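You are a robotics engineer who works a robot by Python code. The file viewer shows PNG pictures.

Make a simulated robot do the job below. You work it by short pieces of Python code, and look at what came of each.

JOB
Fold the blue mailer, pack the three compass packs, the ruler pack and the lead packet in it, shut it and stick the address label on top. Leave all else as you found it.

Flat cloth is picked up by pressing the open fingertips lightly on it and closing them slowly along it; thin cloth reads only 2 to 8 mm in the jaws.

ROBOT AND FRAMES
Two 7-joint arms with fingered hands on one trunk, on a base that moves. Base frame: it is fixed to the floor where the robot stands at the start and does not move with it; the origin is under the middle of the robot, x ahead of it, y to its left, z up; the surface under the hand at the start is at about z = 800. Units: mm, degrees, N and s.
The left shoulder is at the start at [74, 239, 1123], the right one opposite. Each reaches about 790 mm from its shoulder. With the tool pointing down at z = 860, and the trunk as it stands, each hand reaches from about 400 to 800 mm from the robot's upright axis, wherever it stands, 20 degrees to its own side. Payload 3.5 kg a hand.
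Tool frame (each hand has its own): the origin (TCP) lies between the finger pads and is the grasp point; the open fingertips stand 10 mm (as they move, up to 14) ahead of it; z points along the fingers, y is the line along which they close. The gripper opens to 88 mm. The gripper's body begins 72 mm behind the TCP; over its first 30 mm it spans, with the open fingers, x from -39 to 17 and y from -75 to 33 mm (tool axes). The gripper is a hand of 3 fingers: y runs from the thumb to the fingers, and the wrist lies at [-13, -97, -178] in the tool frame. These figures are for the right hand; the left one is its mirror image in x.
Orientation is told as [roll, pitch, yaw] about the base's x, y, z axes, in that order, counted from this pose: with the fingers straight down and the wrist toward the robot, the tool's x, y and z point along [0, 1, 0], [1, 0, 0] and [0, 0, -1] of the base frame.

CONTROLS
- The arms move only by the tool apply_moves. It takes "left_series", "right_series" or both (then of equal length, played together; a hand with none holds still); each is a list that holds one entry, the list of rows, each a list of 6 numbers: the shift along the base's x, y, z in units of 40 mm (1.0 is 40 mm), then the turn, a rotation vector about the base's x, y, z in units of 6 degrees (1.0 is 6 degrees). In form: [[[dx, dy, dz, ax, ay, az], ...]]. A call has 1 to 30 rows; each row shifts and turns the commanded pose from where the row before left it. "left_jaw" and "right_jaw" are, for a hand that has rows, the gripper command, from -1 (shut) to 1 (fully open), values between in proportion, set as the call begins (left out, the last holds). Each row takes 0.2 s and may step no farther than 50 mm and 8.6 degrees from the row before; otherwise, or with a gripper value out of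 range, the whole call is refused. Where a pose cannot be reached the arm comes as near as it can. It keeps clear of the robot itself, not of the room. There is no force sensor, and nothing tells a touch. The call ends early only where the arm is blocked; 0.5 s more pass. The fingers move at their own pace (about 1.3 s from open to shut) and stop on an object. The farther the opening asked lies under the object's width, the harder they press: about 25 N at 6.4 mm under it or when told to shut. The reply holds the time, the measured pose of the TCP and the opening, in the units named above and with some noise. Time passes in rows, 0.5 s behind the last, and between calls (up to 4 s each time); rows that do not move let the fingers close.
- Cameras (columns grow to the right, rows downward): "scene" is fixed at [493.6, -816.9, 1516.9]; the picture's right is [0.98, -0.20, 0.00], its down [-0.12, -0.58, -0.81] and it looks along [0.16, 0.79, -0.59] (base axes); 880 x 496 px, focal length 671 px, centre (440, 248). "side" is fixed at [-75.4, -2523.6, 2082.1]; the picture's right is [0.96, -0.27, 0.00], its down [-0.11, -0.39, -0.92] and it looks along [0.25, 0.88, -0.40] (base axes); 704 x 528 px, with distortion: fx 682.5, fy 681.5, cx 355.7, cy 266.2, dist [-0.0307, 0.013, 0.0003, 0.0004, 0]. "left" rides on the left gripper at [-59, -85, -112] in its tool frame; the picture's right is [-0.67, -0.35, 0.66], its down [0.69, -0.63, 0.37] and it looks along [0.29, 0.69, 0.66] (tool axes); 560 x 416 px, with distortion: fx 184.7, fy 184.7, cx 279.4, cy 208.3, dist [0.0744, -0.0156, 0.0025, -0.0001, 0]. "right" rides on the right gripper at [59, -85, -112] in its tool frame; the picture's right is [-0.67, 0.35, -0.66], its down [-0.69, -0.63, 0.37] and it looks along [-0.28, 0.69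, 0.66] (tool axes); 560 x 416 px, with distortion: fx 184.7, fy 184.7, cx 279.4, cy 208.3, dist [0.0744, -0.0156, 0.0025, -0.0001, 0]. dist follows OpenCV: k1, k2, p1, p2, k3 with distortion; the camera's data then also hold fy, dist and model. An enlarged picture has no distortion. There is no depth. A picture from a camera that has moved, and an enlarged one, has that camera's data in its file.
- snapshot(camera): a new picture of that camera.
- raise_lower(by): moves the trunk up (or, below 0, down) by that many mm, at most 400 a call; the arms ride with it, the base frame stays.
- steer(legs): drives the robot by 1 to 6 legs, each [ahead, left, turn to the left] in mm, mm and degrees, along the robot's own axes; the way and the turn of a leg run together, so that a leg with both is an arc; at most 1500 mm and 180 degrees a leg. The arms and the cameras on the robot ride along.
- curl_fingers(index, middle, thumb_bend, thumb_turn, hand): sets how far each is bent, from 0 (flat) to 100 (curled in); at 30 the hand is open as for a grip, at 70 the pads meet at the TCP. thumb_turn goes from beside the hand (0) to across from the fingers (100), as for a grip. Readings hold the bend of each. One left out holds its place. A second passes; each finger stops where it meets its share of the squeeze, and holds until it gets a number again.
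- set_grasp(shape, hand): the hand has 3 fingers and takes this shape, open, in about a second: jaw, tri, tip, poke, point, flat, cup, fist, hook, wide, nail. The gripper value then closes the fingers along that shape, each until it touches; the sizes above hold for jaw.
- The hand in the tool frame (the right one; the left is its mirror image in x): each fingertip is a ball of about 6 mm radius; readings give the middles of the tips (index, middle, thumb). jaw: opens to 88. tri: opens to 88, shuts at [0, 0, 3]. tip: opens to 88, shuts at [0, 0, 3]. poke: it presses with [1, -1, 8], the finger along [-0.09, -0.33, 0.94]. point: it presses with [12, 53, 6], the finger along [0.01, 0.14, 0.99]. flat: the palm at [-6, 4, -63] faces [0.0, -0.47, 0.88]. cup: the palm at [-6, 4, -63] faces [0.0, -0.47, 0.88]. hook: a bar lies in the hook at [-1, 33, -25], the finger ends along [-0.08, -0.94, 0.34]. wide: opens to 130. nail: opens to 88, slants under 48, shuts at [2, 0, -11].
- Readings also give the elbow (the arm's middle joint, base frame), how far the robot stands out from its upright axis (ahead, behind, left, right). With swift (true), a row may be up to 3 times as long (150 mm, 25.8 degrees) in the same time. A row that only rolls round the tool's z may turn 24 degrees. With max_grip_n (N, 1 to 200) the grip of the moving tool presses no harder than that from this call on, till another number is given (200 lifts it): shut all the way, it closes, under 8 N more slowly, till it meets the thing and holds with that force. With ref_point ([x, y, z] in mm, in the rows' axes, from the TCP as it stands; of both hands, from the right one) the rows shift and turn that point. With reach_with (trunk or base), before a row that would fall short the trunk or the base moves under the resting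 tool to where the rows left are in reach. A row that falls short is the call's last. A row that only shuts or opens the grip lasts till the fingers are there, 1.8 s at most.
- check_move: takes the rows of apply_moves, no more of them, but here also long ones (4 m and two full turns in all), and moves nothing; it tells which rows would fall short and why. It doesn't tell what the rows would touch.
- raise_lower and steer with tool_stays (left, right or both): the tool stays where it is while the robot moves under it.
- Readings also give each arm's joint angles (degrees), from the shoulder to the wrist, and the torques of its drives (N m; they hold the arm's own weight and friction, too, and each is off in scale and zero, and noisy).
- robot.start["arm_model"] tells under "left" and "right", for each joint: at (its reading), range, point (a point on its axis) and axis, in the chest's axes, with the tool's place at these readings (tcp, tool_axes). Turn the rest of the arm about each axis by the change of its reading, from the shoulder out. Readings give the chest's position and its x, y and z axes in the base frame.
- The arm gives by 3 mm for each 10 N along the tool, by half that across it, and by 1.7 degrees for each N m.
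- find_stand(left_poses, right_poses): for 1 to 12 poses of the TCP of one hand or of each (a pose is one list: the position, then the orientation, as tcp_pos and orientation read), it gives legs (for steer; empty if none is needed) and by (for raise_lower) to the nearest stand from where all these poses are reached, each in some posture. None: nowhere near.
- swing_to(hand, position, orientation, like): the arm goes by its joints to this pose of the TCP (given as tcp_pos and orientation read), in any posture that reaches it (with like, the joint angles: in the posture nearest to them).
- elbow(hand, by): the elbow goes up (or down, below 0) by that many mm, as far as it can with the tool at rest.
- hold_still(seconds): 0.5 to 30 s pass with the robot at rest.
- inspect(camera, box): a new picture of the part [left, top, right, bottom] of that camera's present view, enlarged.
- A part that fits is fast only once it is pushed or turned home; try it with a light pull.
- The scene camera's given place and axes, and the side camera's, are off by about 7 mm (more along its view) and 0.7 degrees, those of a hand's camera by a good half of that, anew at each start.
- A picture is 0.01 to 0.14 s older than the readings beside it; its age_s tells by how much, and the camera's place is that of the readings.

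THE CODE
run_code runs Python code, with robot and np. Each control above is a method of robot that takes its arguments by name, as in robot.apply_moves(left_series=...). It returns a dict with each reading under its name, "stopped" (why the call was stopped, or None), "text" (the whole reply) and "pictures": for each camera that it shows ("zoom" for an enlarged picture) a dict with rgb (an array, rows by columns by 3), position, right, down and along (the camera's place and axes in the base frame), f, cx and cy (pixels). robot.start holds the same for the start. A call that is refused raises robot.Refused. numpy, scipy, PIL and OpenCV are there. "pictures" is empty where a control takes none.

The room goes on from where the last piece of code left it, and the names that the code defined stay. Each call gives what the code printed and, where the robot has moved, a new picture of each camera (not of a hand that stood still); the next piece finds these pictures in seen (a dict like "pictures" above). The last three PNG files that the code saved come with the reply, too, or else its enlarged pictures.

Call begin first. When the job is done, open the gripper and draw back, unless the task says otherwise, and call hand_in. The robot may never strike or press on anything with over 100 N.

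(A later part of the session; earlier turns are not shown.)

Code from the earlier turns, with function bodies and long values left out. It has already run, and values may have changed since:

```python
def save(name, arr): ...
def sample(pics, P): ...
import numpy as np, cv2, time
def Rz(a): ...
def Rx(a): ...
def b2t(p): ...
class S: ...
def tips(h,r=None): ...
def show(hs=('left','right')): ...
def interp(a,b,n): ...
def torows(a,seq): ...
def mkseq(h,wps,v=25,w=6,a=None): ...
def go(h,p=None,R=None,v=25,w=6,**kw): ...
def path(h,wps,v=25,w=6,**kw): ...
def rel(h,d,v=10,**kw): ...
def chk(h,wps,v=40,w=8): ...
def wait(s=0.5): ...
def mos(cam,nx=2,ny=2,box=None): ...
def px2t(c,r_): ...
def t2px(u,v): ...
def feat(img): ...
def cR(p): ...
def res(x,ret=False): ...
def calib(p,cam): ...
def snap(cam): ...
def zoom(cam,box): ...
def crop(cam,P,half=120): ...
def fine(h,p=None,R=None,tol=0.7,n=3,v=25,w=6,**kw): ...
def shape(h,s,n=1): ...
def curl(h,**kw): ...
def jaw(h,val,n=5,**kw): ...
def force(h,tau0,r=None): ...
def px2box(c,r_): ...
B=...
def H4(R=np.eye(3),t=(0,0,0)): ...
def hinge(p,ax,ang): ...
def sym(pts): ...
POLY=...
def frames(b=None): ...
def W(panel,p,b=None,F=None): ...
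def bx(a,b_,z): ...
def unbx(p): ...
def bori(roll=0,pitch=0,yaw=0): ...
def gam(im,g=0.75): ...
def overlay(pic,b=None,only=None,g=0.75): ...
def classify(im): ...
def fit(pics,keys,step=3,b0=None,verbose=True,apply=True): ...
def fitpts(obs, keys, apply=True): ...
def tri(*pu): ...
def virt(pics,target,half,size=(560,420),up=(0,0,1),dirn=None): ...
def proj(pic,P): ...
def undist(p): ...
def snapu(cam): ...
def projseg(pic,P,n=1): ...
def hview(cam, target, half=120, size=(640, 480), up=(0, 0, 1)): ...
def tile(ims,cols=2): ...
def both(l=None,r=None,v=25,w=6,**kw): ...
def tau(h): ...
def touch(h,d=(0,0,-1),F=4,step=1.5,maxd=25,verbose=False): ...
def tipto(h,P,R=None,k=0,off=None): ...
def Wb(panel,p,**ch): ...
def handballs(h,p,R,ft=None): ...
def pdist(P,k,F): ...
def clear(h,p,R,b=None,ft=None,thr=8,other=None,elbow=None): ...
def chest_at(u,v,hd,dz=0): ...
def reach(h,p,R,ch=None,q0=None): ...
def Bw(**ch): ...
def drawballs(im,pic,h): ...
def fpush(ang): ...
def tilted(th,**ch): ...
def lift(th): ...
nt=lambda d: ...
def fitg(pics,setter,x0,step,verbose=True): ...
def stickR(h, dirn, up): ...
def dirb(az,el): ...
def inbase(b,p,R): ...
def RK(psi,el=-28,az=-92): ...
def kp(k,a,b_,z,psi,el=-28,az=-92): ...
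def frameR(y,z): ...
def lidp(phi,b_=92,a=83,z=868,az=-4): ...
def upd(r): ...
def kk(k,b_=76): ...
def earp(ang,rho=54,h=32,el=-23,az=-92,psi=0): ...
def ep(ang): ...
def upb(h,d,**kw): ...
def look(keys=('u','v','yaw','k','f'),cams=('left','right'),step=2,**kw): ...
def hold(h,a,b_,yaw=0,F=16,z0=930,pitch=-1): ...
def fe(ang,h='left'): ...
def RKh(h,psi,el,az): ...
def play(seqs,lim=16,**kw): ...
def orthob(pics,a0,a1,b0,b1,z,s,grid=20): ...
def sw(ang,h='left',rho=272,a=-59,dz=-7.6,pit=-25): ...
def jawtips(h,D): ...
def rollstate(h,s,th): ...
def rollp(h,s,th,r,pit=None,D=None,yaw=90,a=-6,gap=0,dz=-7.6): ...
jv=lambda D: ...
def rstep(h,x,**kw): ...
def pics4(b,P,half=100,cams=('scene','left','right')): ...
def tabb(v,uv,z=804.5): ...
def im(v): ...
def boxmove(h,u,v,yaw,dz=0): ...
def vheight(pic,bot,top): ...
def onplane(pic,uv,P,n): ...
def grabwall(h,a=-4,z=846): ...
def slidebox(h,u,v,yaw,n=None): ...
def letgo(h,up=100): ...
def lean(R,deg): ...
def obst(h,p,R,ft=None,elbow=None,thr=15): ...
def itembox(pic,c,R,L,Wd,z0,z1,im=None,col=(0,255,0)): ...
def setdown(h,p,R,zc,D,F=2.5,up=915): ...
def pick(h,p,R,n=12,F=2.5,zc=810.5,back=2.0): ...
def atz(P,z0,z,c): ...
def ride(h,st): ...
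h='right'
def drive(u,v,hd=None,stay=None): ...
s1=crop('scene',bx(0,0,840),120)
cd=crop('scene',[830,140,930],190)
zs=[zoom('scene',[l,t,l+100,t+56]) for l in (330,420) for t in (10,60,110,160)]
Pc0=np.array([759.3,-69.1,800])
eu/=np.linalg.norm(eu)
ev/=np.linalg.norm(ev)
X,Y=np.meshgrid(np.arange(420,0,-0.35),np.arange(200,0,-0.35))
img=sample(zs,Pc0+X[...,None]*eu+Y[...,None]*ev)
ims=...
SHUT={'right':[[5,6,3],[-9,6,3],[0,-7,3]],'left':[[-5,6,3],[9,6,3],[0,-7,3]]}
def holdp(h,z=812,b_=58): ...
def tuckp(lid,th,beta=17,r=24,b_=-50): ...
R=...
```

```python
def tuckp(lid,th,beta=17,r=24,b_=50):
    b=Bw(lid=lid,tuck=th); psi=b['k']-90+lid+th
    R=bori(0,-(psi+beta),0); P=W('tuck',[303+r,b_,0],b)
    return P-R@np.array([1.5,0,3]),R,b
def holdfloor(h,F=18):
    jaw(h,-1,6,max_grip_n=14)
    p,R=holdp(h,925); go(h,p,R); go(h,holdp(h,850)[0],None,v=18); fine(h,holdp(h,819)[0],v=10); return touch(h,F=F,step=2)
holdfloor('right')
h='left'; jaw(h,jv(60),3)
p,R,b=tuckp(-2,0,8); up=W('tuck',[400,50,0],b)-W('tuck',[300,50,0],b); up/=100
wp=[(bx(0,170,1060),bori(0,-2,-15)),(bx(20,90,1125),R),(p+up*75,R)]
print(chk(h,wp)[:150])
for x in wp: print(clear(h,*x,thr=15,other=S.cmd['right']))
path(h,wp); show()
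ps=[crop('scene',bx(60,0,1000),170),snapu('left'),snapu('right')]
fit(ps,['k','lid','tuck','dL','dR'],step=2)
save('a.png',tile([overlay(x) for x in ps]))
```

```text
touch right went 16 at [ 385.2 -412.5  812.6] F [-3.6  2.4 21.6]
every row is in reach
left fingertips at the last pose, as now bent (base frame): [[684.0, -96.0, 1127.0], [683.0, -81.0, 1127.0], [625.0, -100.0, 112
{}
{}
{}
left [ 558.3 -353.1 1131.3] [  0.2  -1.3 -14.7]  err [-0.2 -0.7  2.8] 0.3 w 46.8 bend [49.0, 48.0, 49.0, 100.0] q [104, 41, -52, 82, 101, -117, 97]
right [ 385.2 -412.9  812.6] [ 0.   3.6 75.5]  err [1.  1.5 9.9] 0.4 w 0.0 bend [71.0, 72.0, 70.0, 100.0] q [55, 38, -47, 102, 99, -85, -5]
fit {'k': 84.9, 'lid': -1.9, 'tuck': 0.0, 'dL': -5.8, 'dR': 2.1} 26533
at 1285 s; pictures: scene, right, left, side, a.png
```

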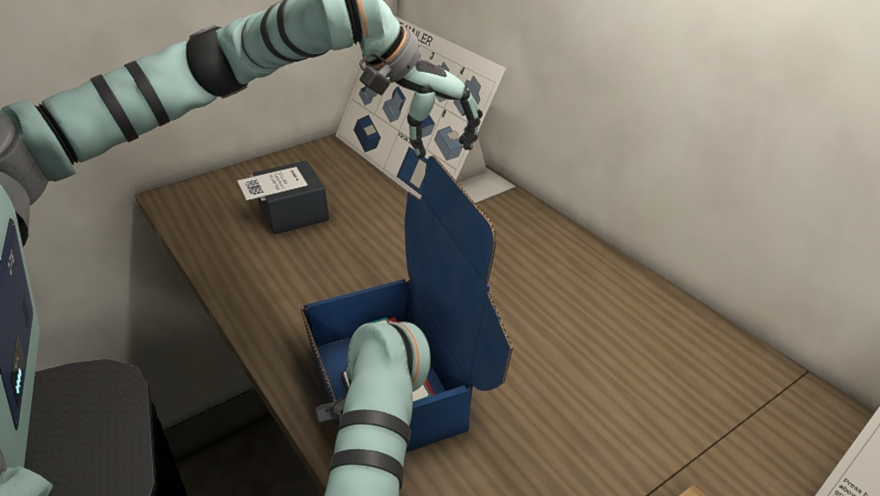

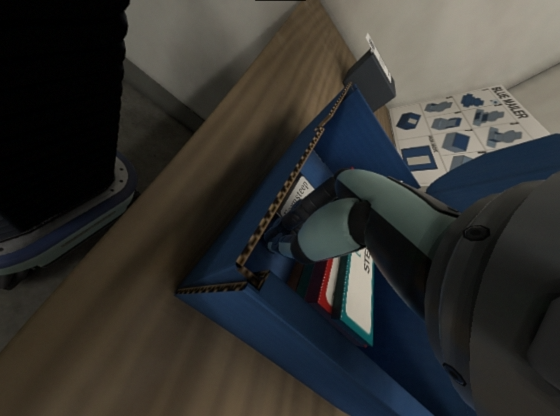

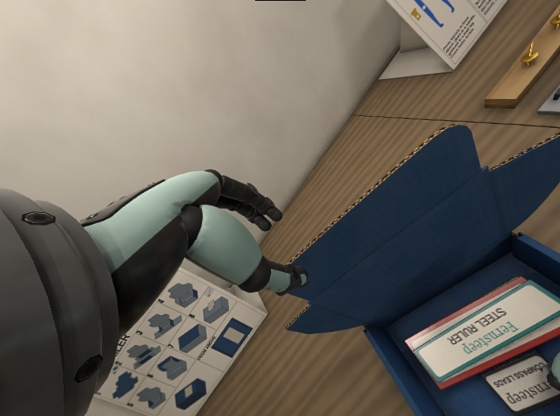

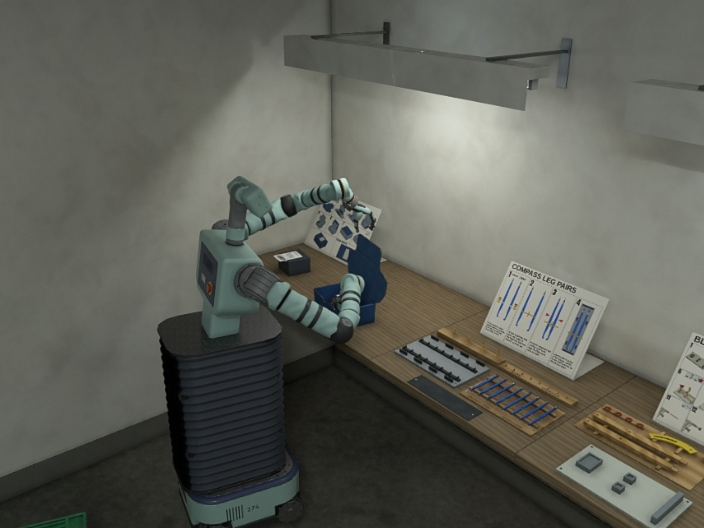

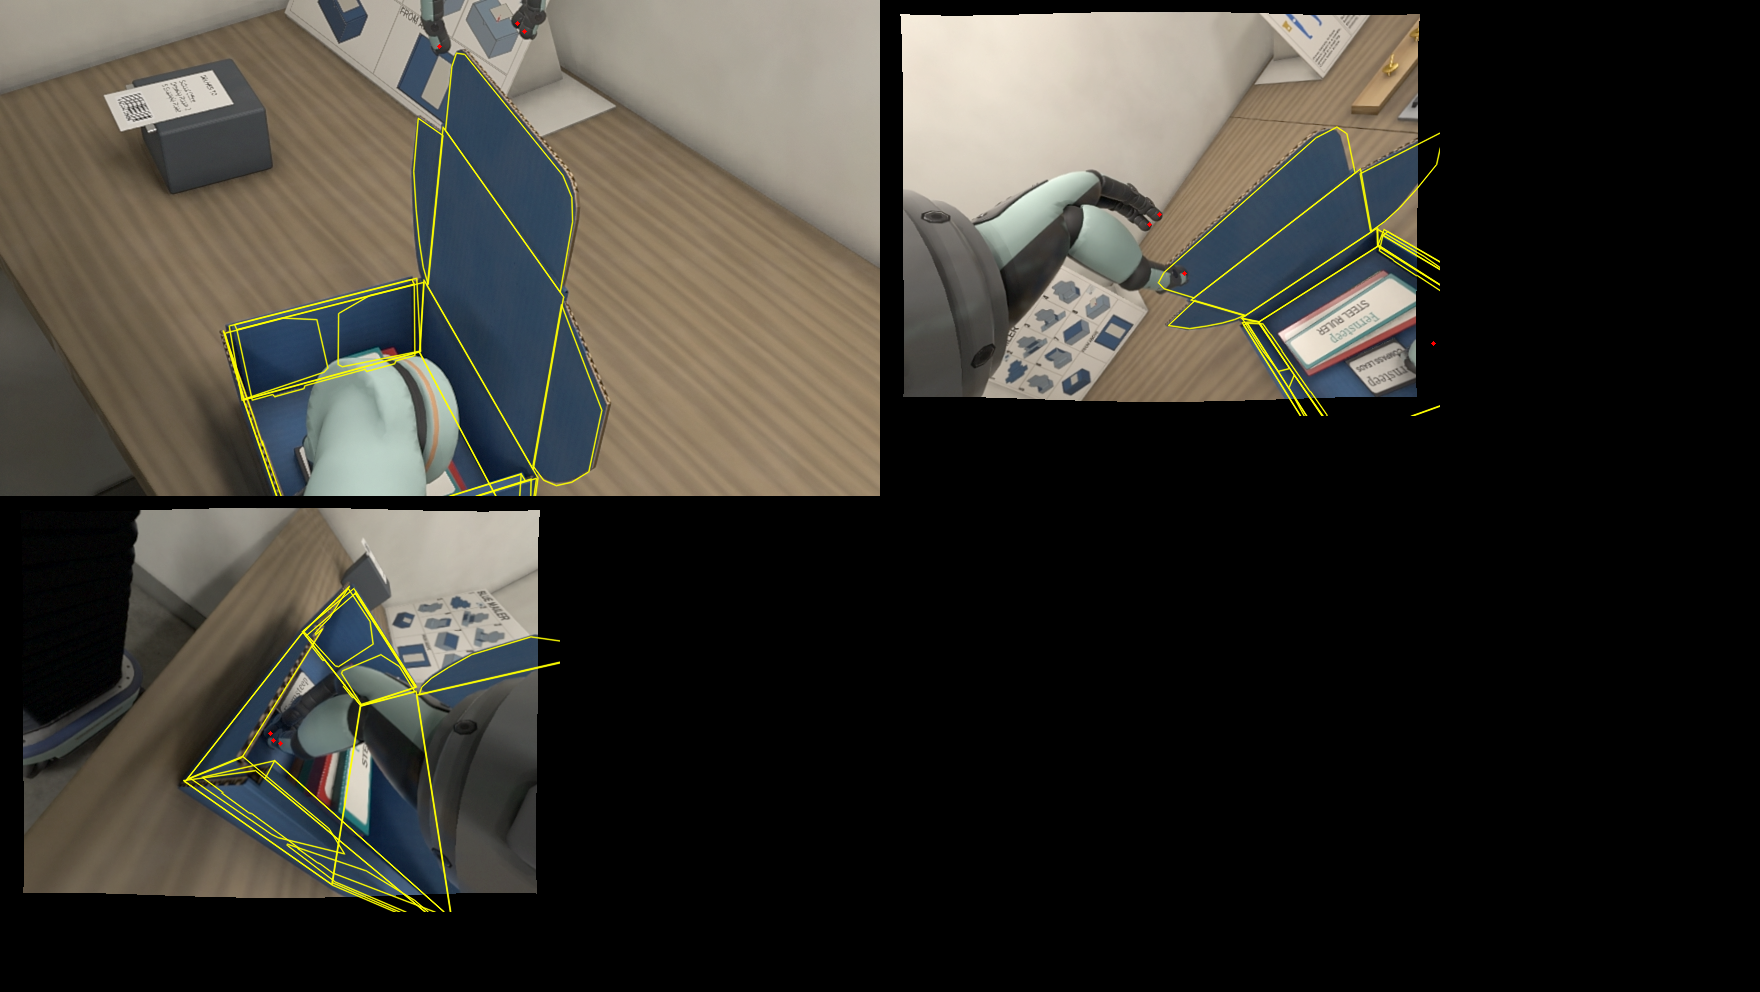

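```python
p,R,b=tuckp(-2,0,8); t0=tau(h); fine(h,p,R,v=12); print(force(h,t0)); t0=tau(h)
jaw(h,-1,8,max_grip_n=15); print(S.r['left_grip_width'],force(h,t0))
def tstep(lid,th,be=17):
    p,R,b=tuckp(lid,th,be); go(h,p,R,v=4,w=3); print(lid,th,be,force(h,t0),S.r['left_grip_width']); return b
for x in [(-2,0,17),(-4,12,17),(-6,24,17),(-8,35,17)]: b=tstep(*x)
ps=[crop('scene',bx(60,0,1020),110),snapu('left'),snapu('right')]
bb=fit(ps,['lid','tuck'],step=4,b0=b,apply=False)
save('a.png',tile([overlay(x,bb) for x in ps]))
```

```text
[ 0.1  0.2 -0.3]
0.0 [-0.7 -2.9 -0.6]
-2 0 17 [-1.8 -0.6 -6.7] 0.0
-4 12 17 [-3.  -2.3 -1.6] 0.0
-6 24 17 [-2.2 -2.8  0. ] 0.0
-8 35 17 [-0.5 -3.7 -0.3] 0.0
fit {'lid': -6.9, 'tuck': 37.1} 16201
at 1295 s; pictures: scene, left, side, a.png
```

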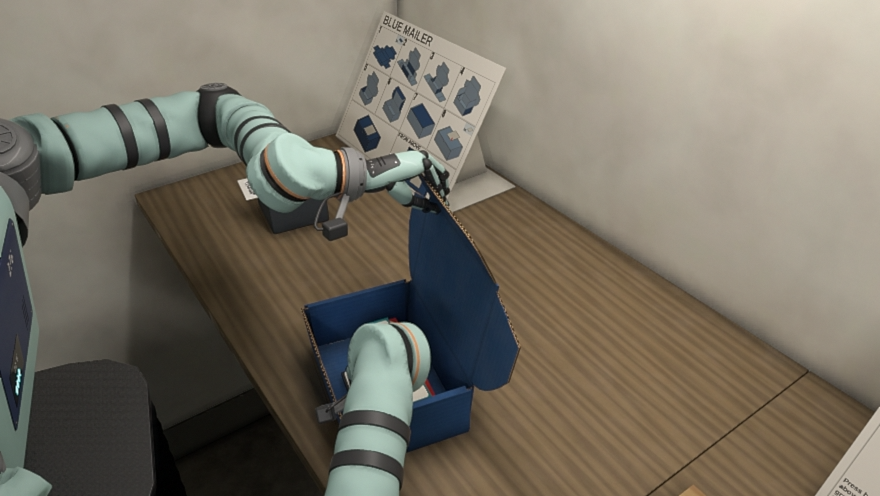

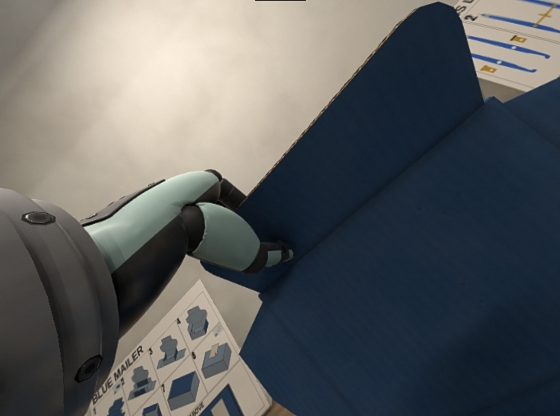

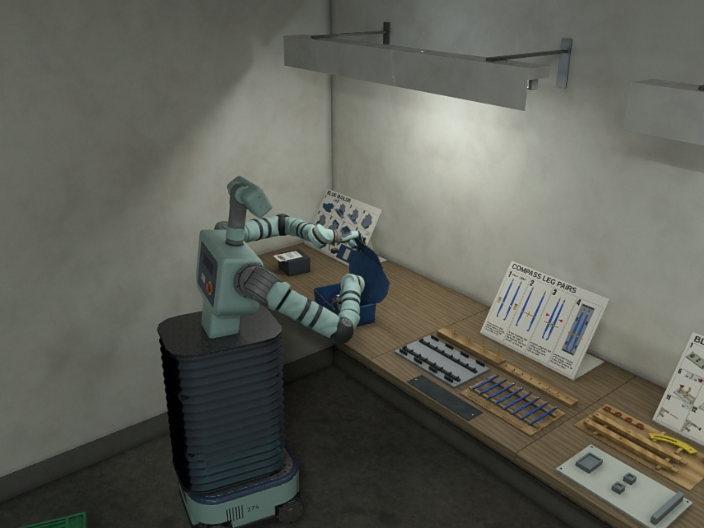

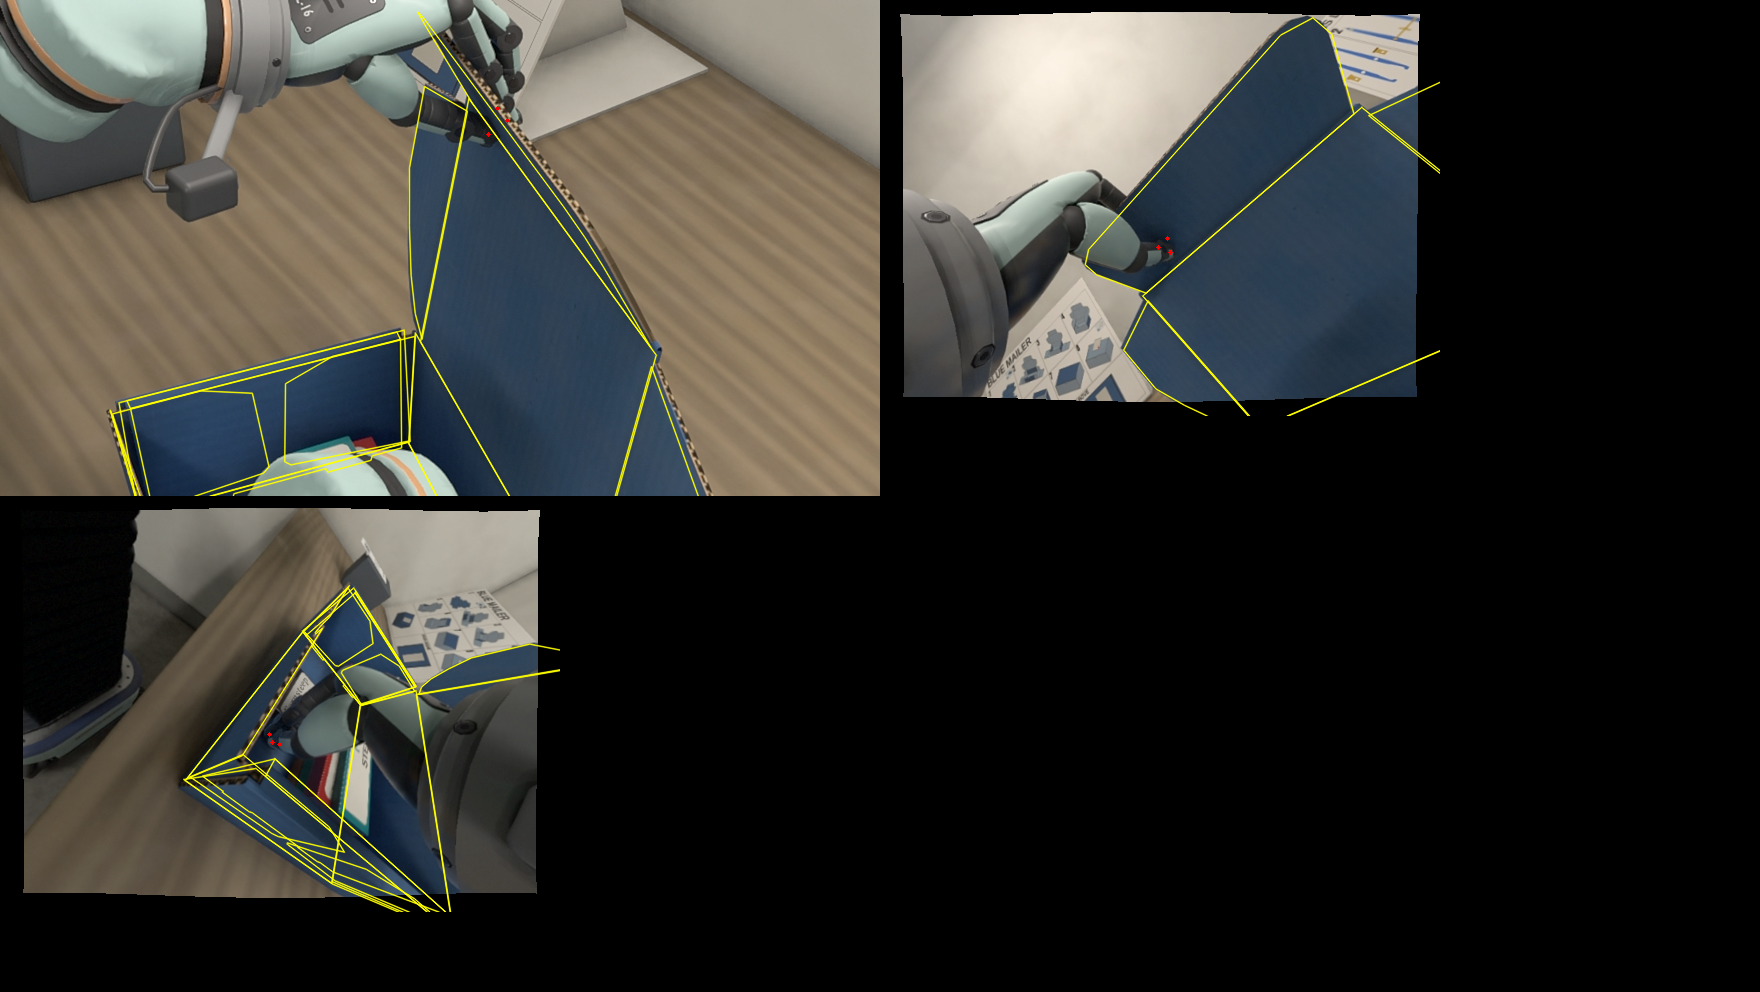

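```python
p,R,b=tuckp(-14,84); print(clear(h,p,R,b=b,thr=15,other=S.cmd['right'],elbow=reach(h,p,R)[2]))
for x in [(-10,47,17),(-11,59,17),(-13,71,17),(-14,83,17)]: b=tstep(*x)
ps=[crop('scene',bx(60,0,1020),110),snapu('left')]
bb=fit(ps,['lid','tuck'],step=4,b0=b,apply=False)
save('a.png',tile([overlay(x,bb) for x in ps]))
for x in [(-10,72,17),(-6,62,15),(-3,58,8)]: b=tstep(*x)
jaw(h,jv(40),5)
ps=[crop('scene',bx(60,0,1020),110),snapu('left')]
bb=fit(ps,['lid','tuck'],step=4,b0=b,apply=True)
save('b.png',tile([overlay(x,bb) for x in ps]))
```

```text
{'thbT-lid': 14, 'idx-tuck': -1, 'idxT-tuck': -6, 'mid-tuck': 4, 'midT-tuck': -6, 'thb-tuck': 12, 'thbT-tuck': 1, 'palm-tuck': 7}
-10 47 17 [ 1.2 -4.1  3.2] 0.0
-11 59 17 [ 2.7 -4.6  2.8] 0.0
-13 71 17 [ 3.3 -4.6  1.7] 0.0
-14 83 17 [ 3.7 -6.3  4. ] 0.0
fit {'lid': -14.0, 'tuck': 81.0} 8839
-10 72 17 [ 4.8 -4.4  2.2] 0.0
-6 62 15 [ 6.  -4.8  1.3] 0.0
-3 58 8 [ 6.  -3.6  0.7] 0.0
fit {'lid': -2.6, 'tuck': 51.6} 6875
at 1305 s; pictures: scene, left, side, a.png, b.png
```

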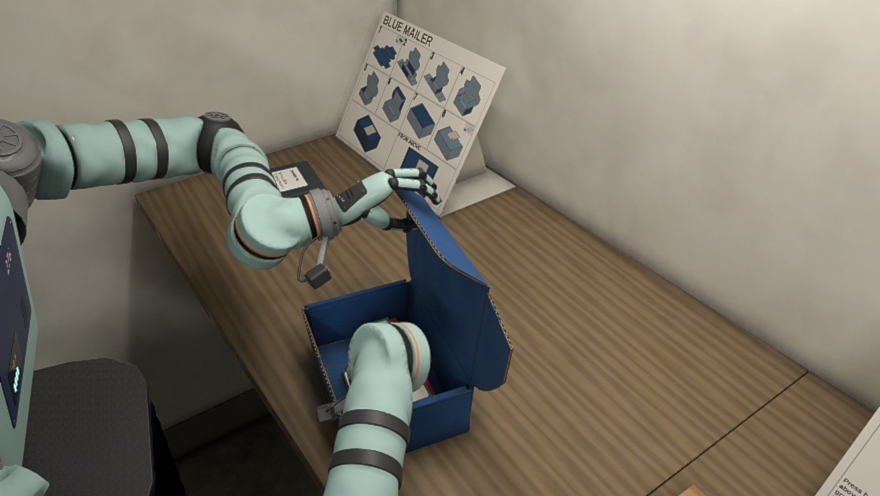

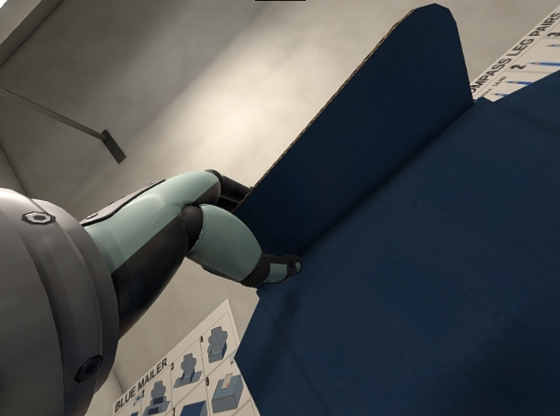

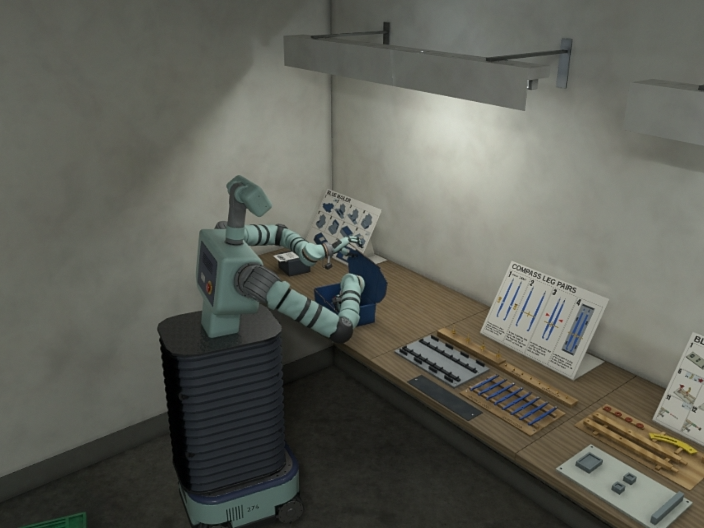

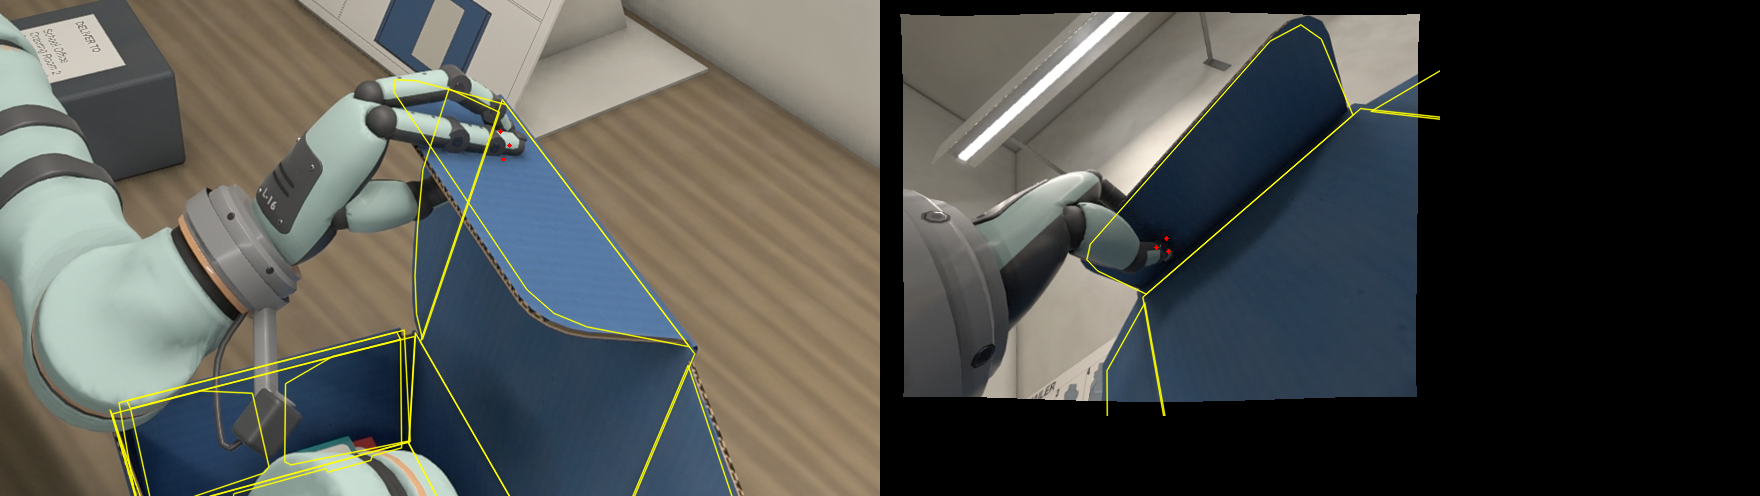

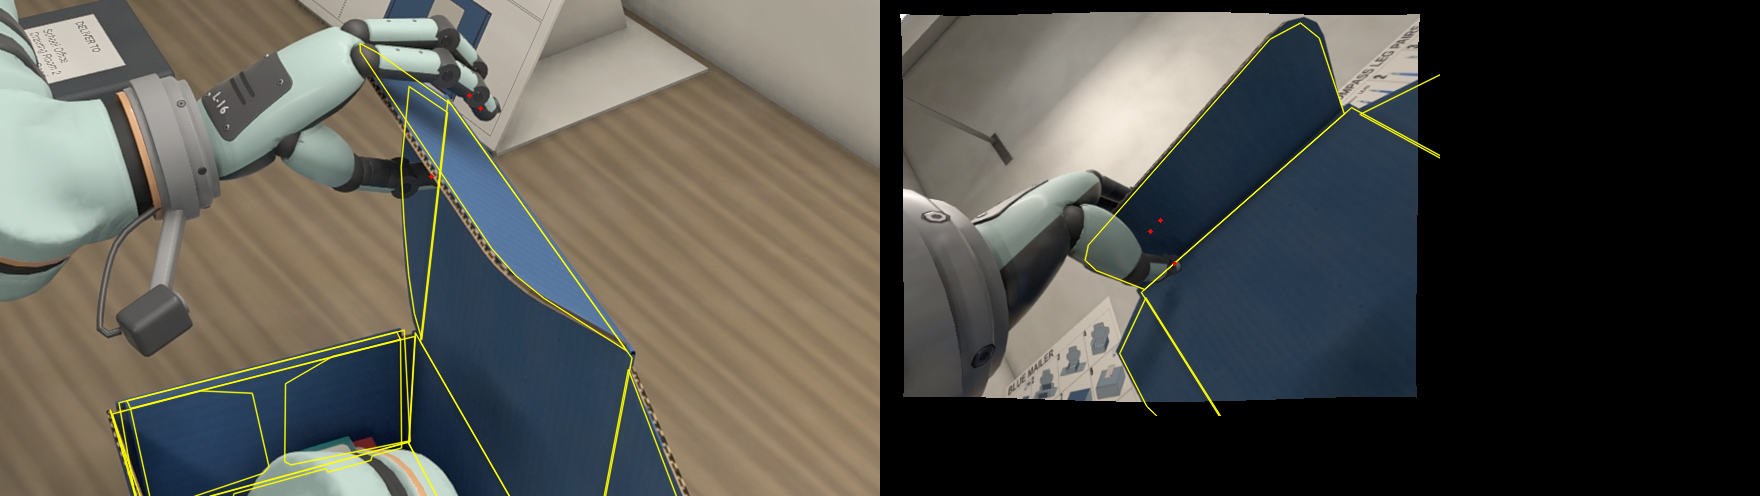

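```python
jaw(h,jv(60),3)
dirn=W('tuck',[400,50,0])-W('tuck',[300,50,0]); dirn/=100
rel(h,dirn*75,v=15)
def flapR(h,g,tau_=5):
    s=1 if h=='left' else -1
    z=np.array([0,-s,0.]); y=np.array([1,0,0.]); R=np.c_[np.cross(y,z),y,z]
    return Rz(B['yaw'])@Rz(-s*g)@Rx(s*tau_)@R
def flapp(h,de,sl=88,d=56,g=0,D=80,b=None,gap=0):
    s=1 if h=='left' else -1; n=h[0].upper(); b=dict(b or B); b['d'+n]=de
    P=W('d'+n,[154.4+sl,s*(105.5+d),-7.6-gap],b); R=flapR(h,g)
    return P-R@np.array([s*1.8,D/2,3.3]),R,b
FT=lambda h,D:[[(-5 if h=='left' else 5),D/2,3],[(9 if h=='left' else -9),D/2,3.5],[0,-D/2,2]]
print(flapR('left',0)[:,2],flapR('left',-30)[:,2],flapR('right',-30)[:,2])
q0=S.r['left_joint angles']
for de,g in [(-6,10),(20,5),(45,-5),(70,-15),(93,-20)]:
    p,R,b=flapp(h,de,g=g); q=reach(h,p,R,q0=q0); q0=q[0]
    print(de,unbx(p).round(0),q[:2],q[2].round(0),clear(h,p,R,b=b,ft=FT(h,80),thr=12,other=S.cmd['right'],elbow=q[2]),obst(h,p,R,elbow=q[2],thr=30))
```

```text
[-0.3 -1.  -0.1] [ 0.3 -1.  -0.1] [ 0.7  0.7 -0.1]
-6 [ 69. 170. 967.] ([71, 72, -84, 86, 18, 47, 125], 0.0) [ 333.  132. 1102.] {'idx-dL': 3, 'idxT-dL': -1, 'mid-dL': 9, 'midT-dL': 1} {}
20 [ 44. 167. 970.] ([64, 78, -78, 98, 29, 36, 118], 0.2) [ 309.  158. 1104.] {'idx-dL': 7, 'idxT-dL': -1, 'midT-dL': 1} {}
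45 [ 21. 150. 973.] ([43, 77, -54, 113, 59, 14, 94], 0.0) [ 274.  184. 1064.] {'idx-dL': 9, 'idxT-dL': -1, 'midT-dL': 1} {}
70 [  6. 124. 975.] ([16, 42, -12, 123, 57, -30, 91], 0.1) [191. 125. 892.] {'idx-dL': 10, 'idxT-dL': -1, 'midT-dL': 1} {}
93 [  1.  99. 976.] ([14, 29, -11, 128, 44, -41, 98], 0.0) [168.  74. 852.] {'idx-dL': 11, 'idxT-dL': 0, 'midT-dL': 0} {}
at 1307 s; pictures: scene, left, side
```

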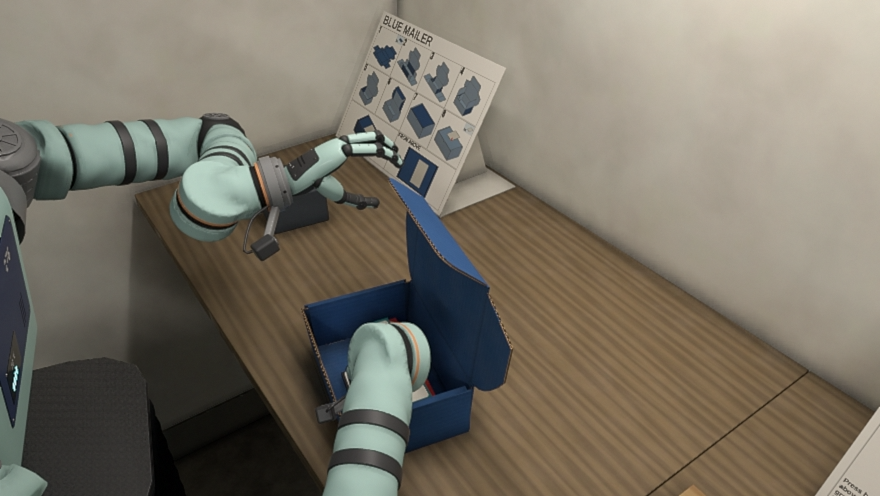

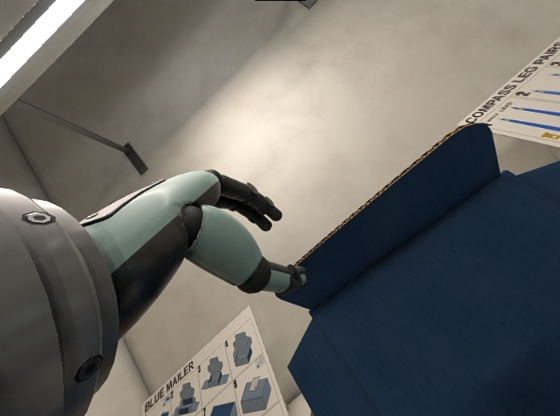

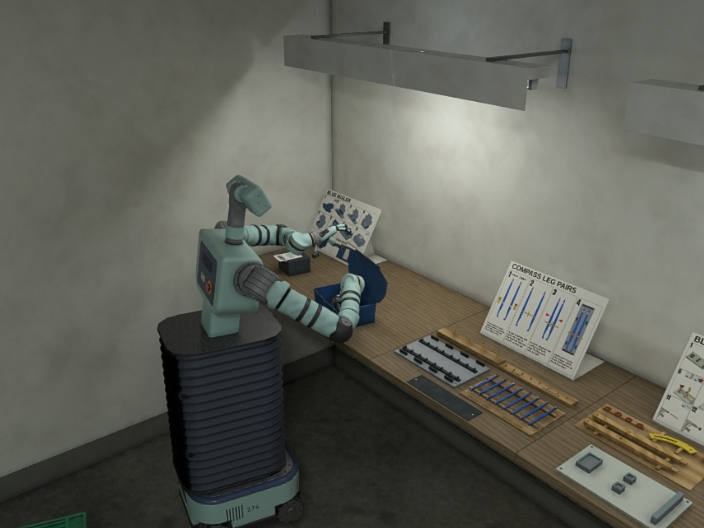

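```python
def flapR(h,g,tau_=12):
    s=1 if h=='left' else -1
    z=np.array([0,-s,0.]); y=np.array([1,0,0.]); R=np.c_[np.cross(y,z),y,z]
    return Rz(B['yaw'])@Rz(-s*g)@Rx(s*tau_)@R
jaw(h,jv(80),3)
p,R,b=flapp(h,-6,g=5,gap=12); out=Rz(B['yaw'])@np.array([0,50,0.])
Rm=interp((p,S.cmd[h][1]),(p,R),2)[0][1]
wp=[(bx(10,170,1060),Rm),(p+out+np.array([0,0,20]),R),(p,R)]
seq=mkseq(h,wp,20,5)
for x in seq[::3]: 
    c=clear(h,*x,thr=10,other=S.cmd['right']); o=obst(h,*x)
    if c or o: print(unbx(x[0]).round(0),c,o)
t=chk(h,wp+[flapp(h,de,g=g)[:2] for de,g in [(20,2),(45,-5),(70,-12),(93,-18)]]); print(t[:300])
if t.startswith('every'):
    path(h,wp,v=20,w=5); show(); print(b2t(S.r['left_elbow']))
    ps=[crop('scene',bx(60,0,980),150),snapu('left'),snapu('right')]
    fit(ps,['k','lid','tuck','dL','dR'],step=2)
    save('a.png',tile([overlay(x) for x in ps]))
```

```text
[ 81. 182. 972.] {'idxT-dL': 9} {}
every row is in reach
left fingertips at the last pose, as now bent (base frame): [[575.0, -47.0, 982.0], [573.0, -45.0, 968.0], [502.0, -82.0, 977.0]]
left [ 558.8 -232.8  966.1] [-78.    0.  -19.7]  err [-0.6 -1.1  0.5] 0.0 w 67.4 bend [39.0, 39.0, 40.0, 99.0] q [81, 75, -95, 92, 32, 36, 118]
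right [ 385.5 -414.5  811. ] [-0.2  3.7 75.5]  err [ 1.3 -0.1  8.3] 0.4 w 0.0 bend [71.0, 72.0, 71.0, 100.0] q [55, 38, -47, 101, 99, -84, -6]
[ 337.2  129.7 1133.7]
fit {'k': 84.4, 'lid': -2.0, 'tuck': 52.5, 'dL': -6.2, 'dR': 2.7} 23927
at 1314 s; pictures: scene, left, side, a.png
```

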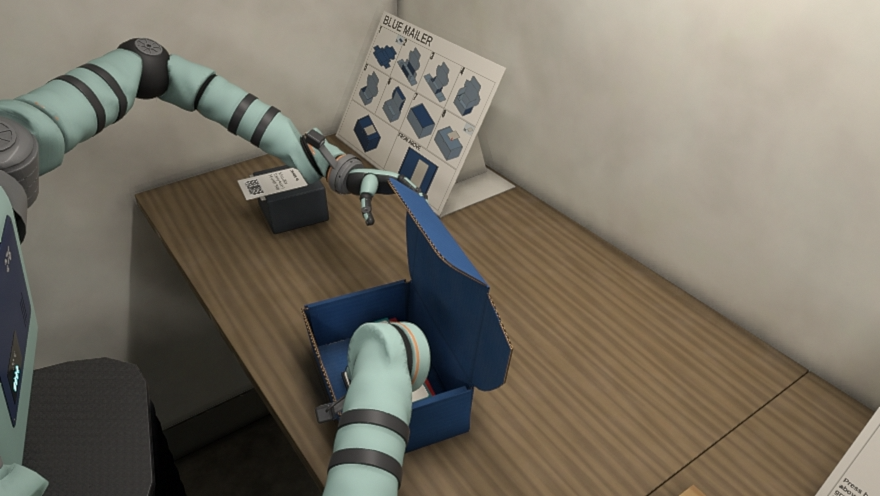

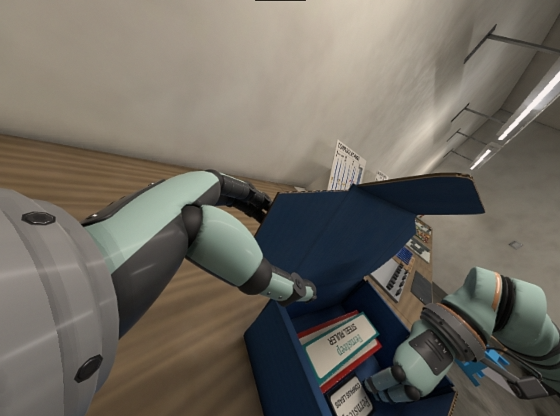

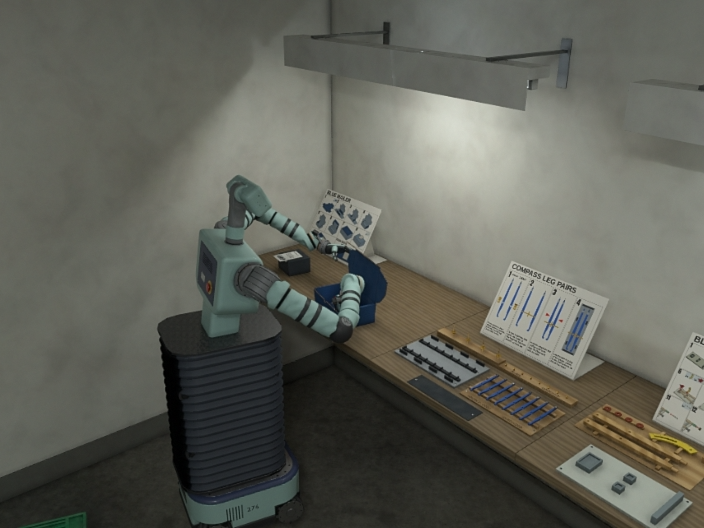

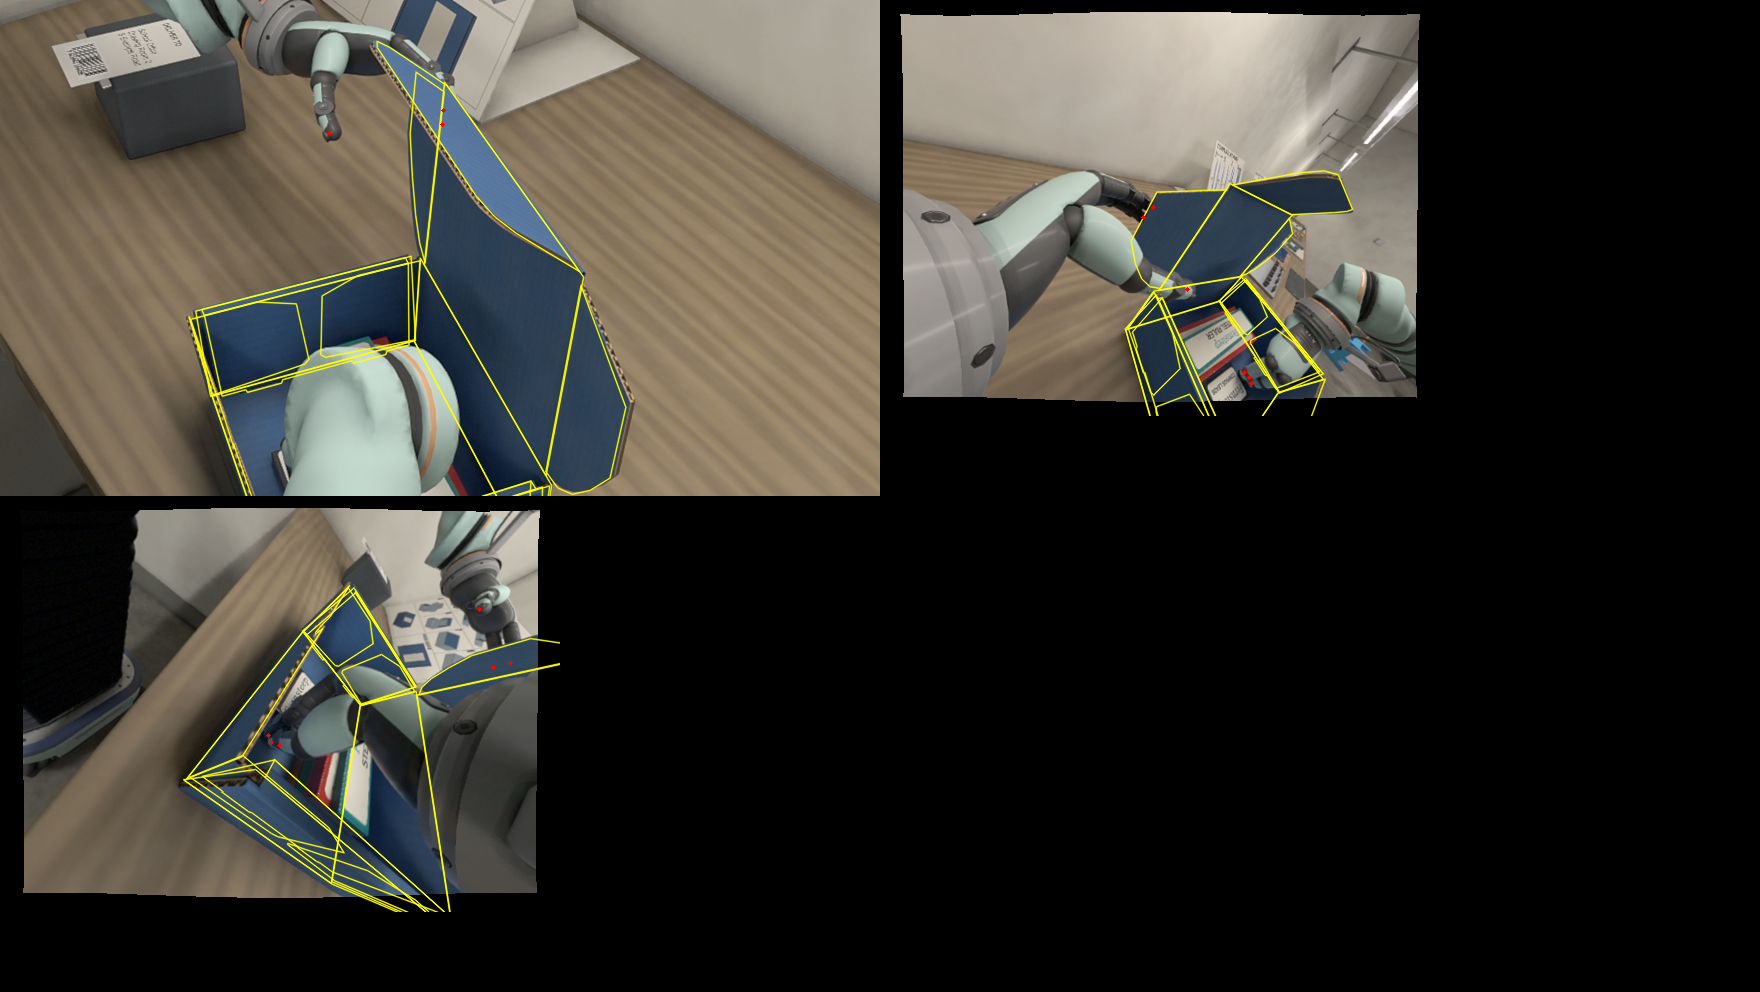

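```python
t0=tau(h); Bf=Bw(lid=B['lid']+4)
def fstep(h,de,g,b0,**kw):
    p,R,b=flapp(h,de,g=g,b=b0,**kw); go(h,p,R,v=4,w=3); print(de,force(h,t0),[unbx(x).round(0) for x in tips(h)[:2]]); return b
for de,g in [(0,5),(15,3),(30,0),(43,-4),(55,-8)]: b=fstep(h,de,g,Bf)
ps=[crop('scene',bx(60,0,980),150),snapu('left'),snapu('right')]
bb=fit(ps,['lid','dL'],step=5,b0=b,apply=False)
save('a.png',tile([overlay(x,bb) for x in ps])); show()
```

```text
0 [ 1.6 -0.9 -0.2] [array([ 96., 160., 974.]), array([ 97., 163., 961.])]
15 [ 2.5 -1.4 -0.9] [array([ 81., 160., 976.]), array([ 82., 162., 962.])]
30 [ 3.2 -0.5 -1. ] [array([ 67., 157., 977.]), array([ 69., 159., 964.])]
43 [ 6.8 -5.3 -1.8] [array([ 57., 150., 977.]), array([ 58., 154., 963.])]
55 [ 7.5 -6.  -2. ] [array([ 49., 141., 978.]), array([ 50., 144., 963.])]
fit {'lid': 20.0, 'dL': 21.2} 21585
left [ 484.4 -238.7  973. ] [-78.3  -0.1  -6.6]  err [ 1.4 -1.8  0.8] 0.3 w 67.4 bend [39.0, 38.0, 40.0, 99.0] q [54, 84, -66, 122, 113, 16, 40]
right [ 385.4 -414.5  811. ] [-0.2  3.8 75.5]  err [ 1.2 -0.1  8.3] 0.4 w 0.0 bend [71.0, 72.0, 71.0, 100.0] q [55, 38, -47, 102, 99, -85, -5]
at 1321 s; pictures: scene, left, side, a.png
```

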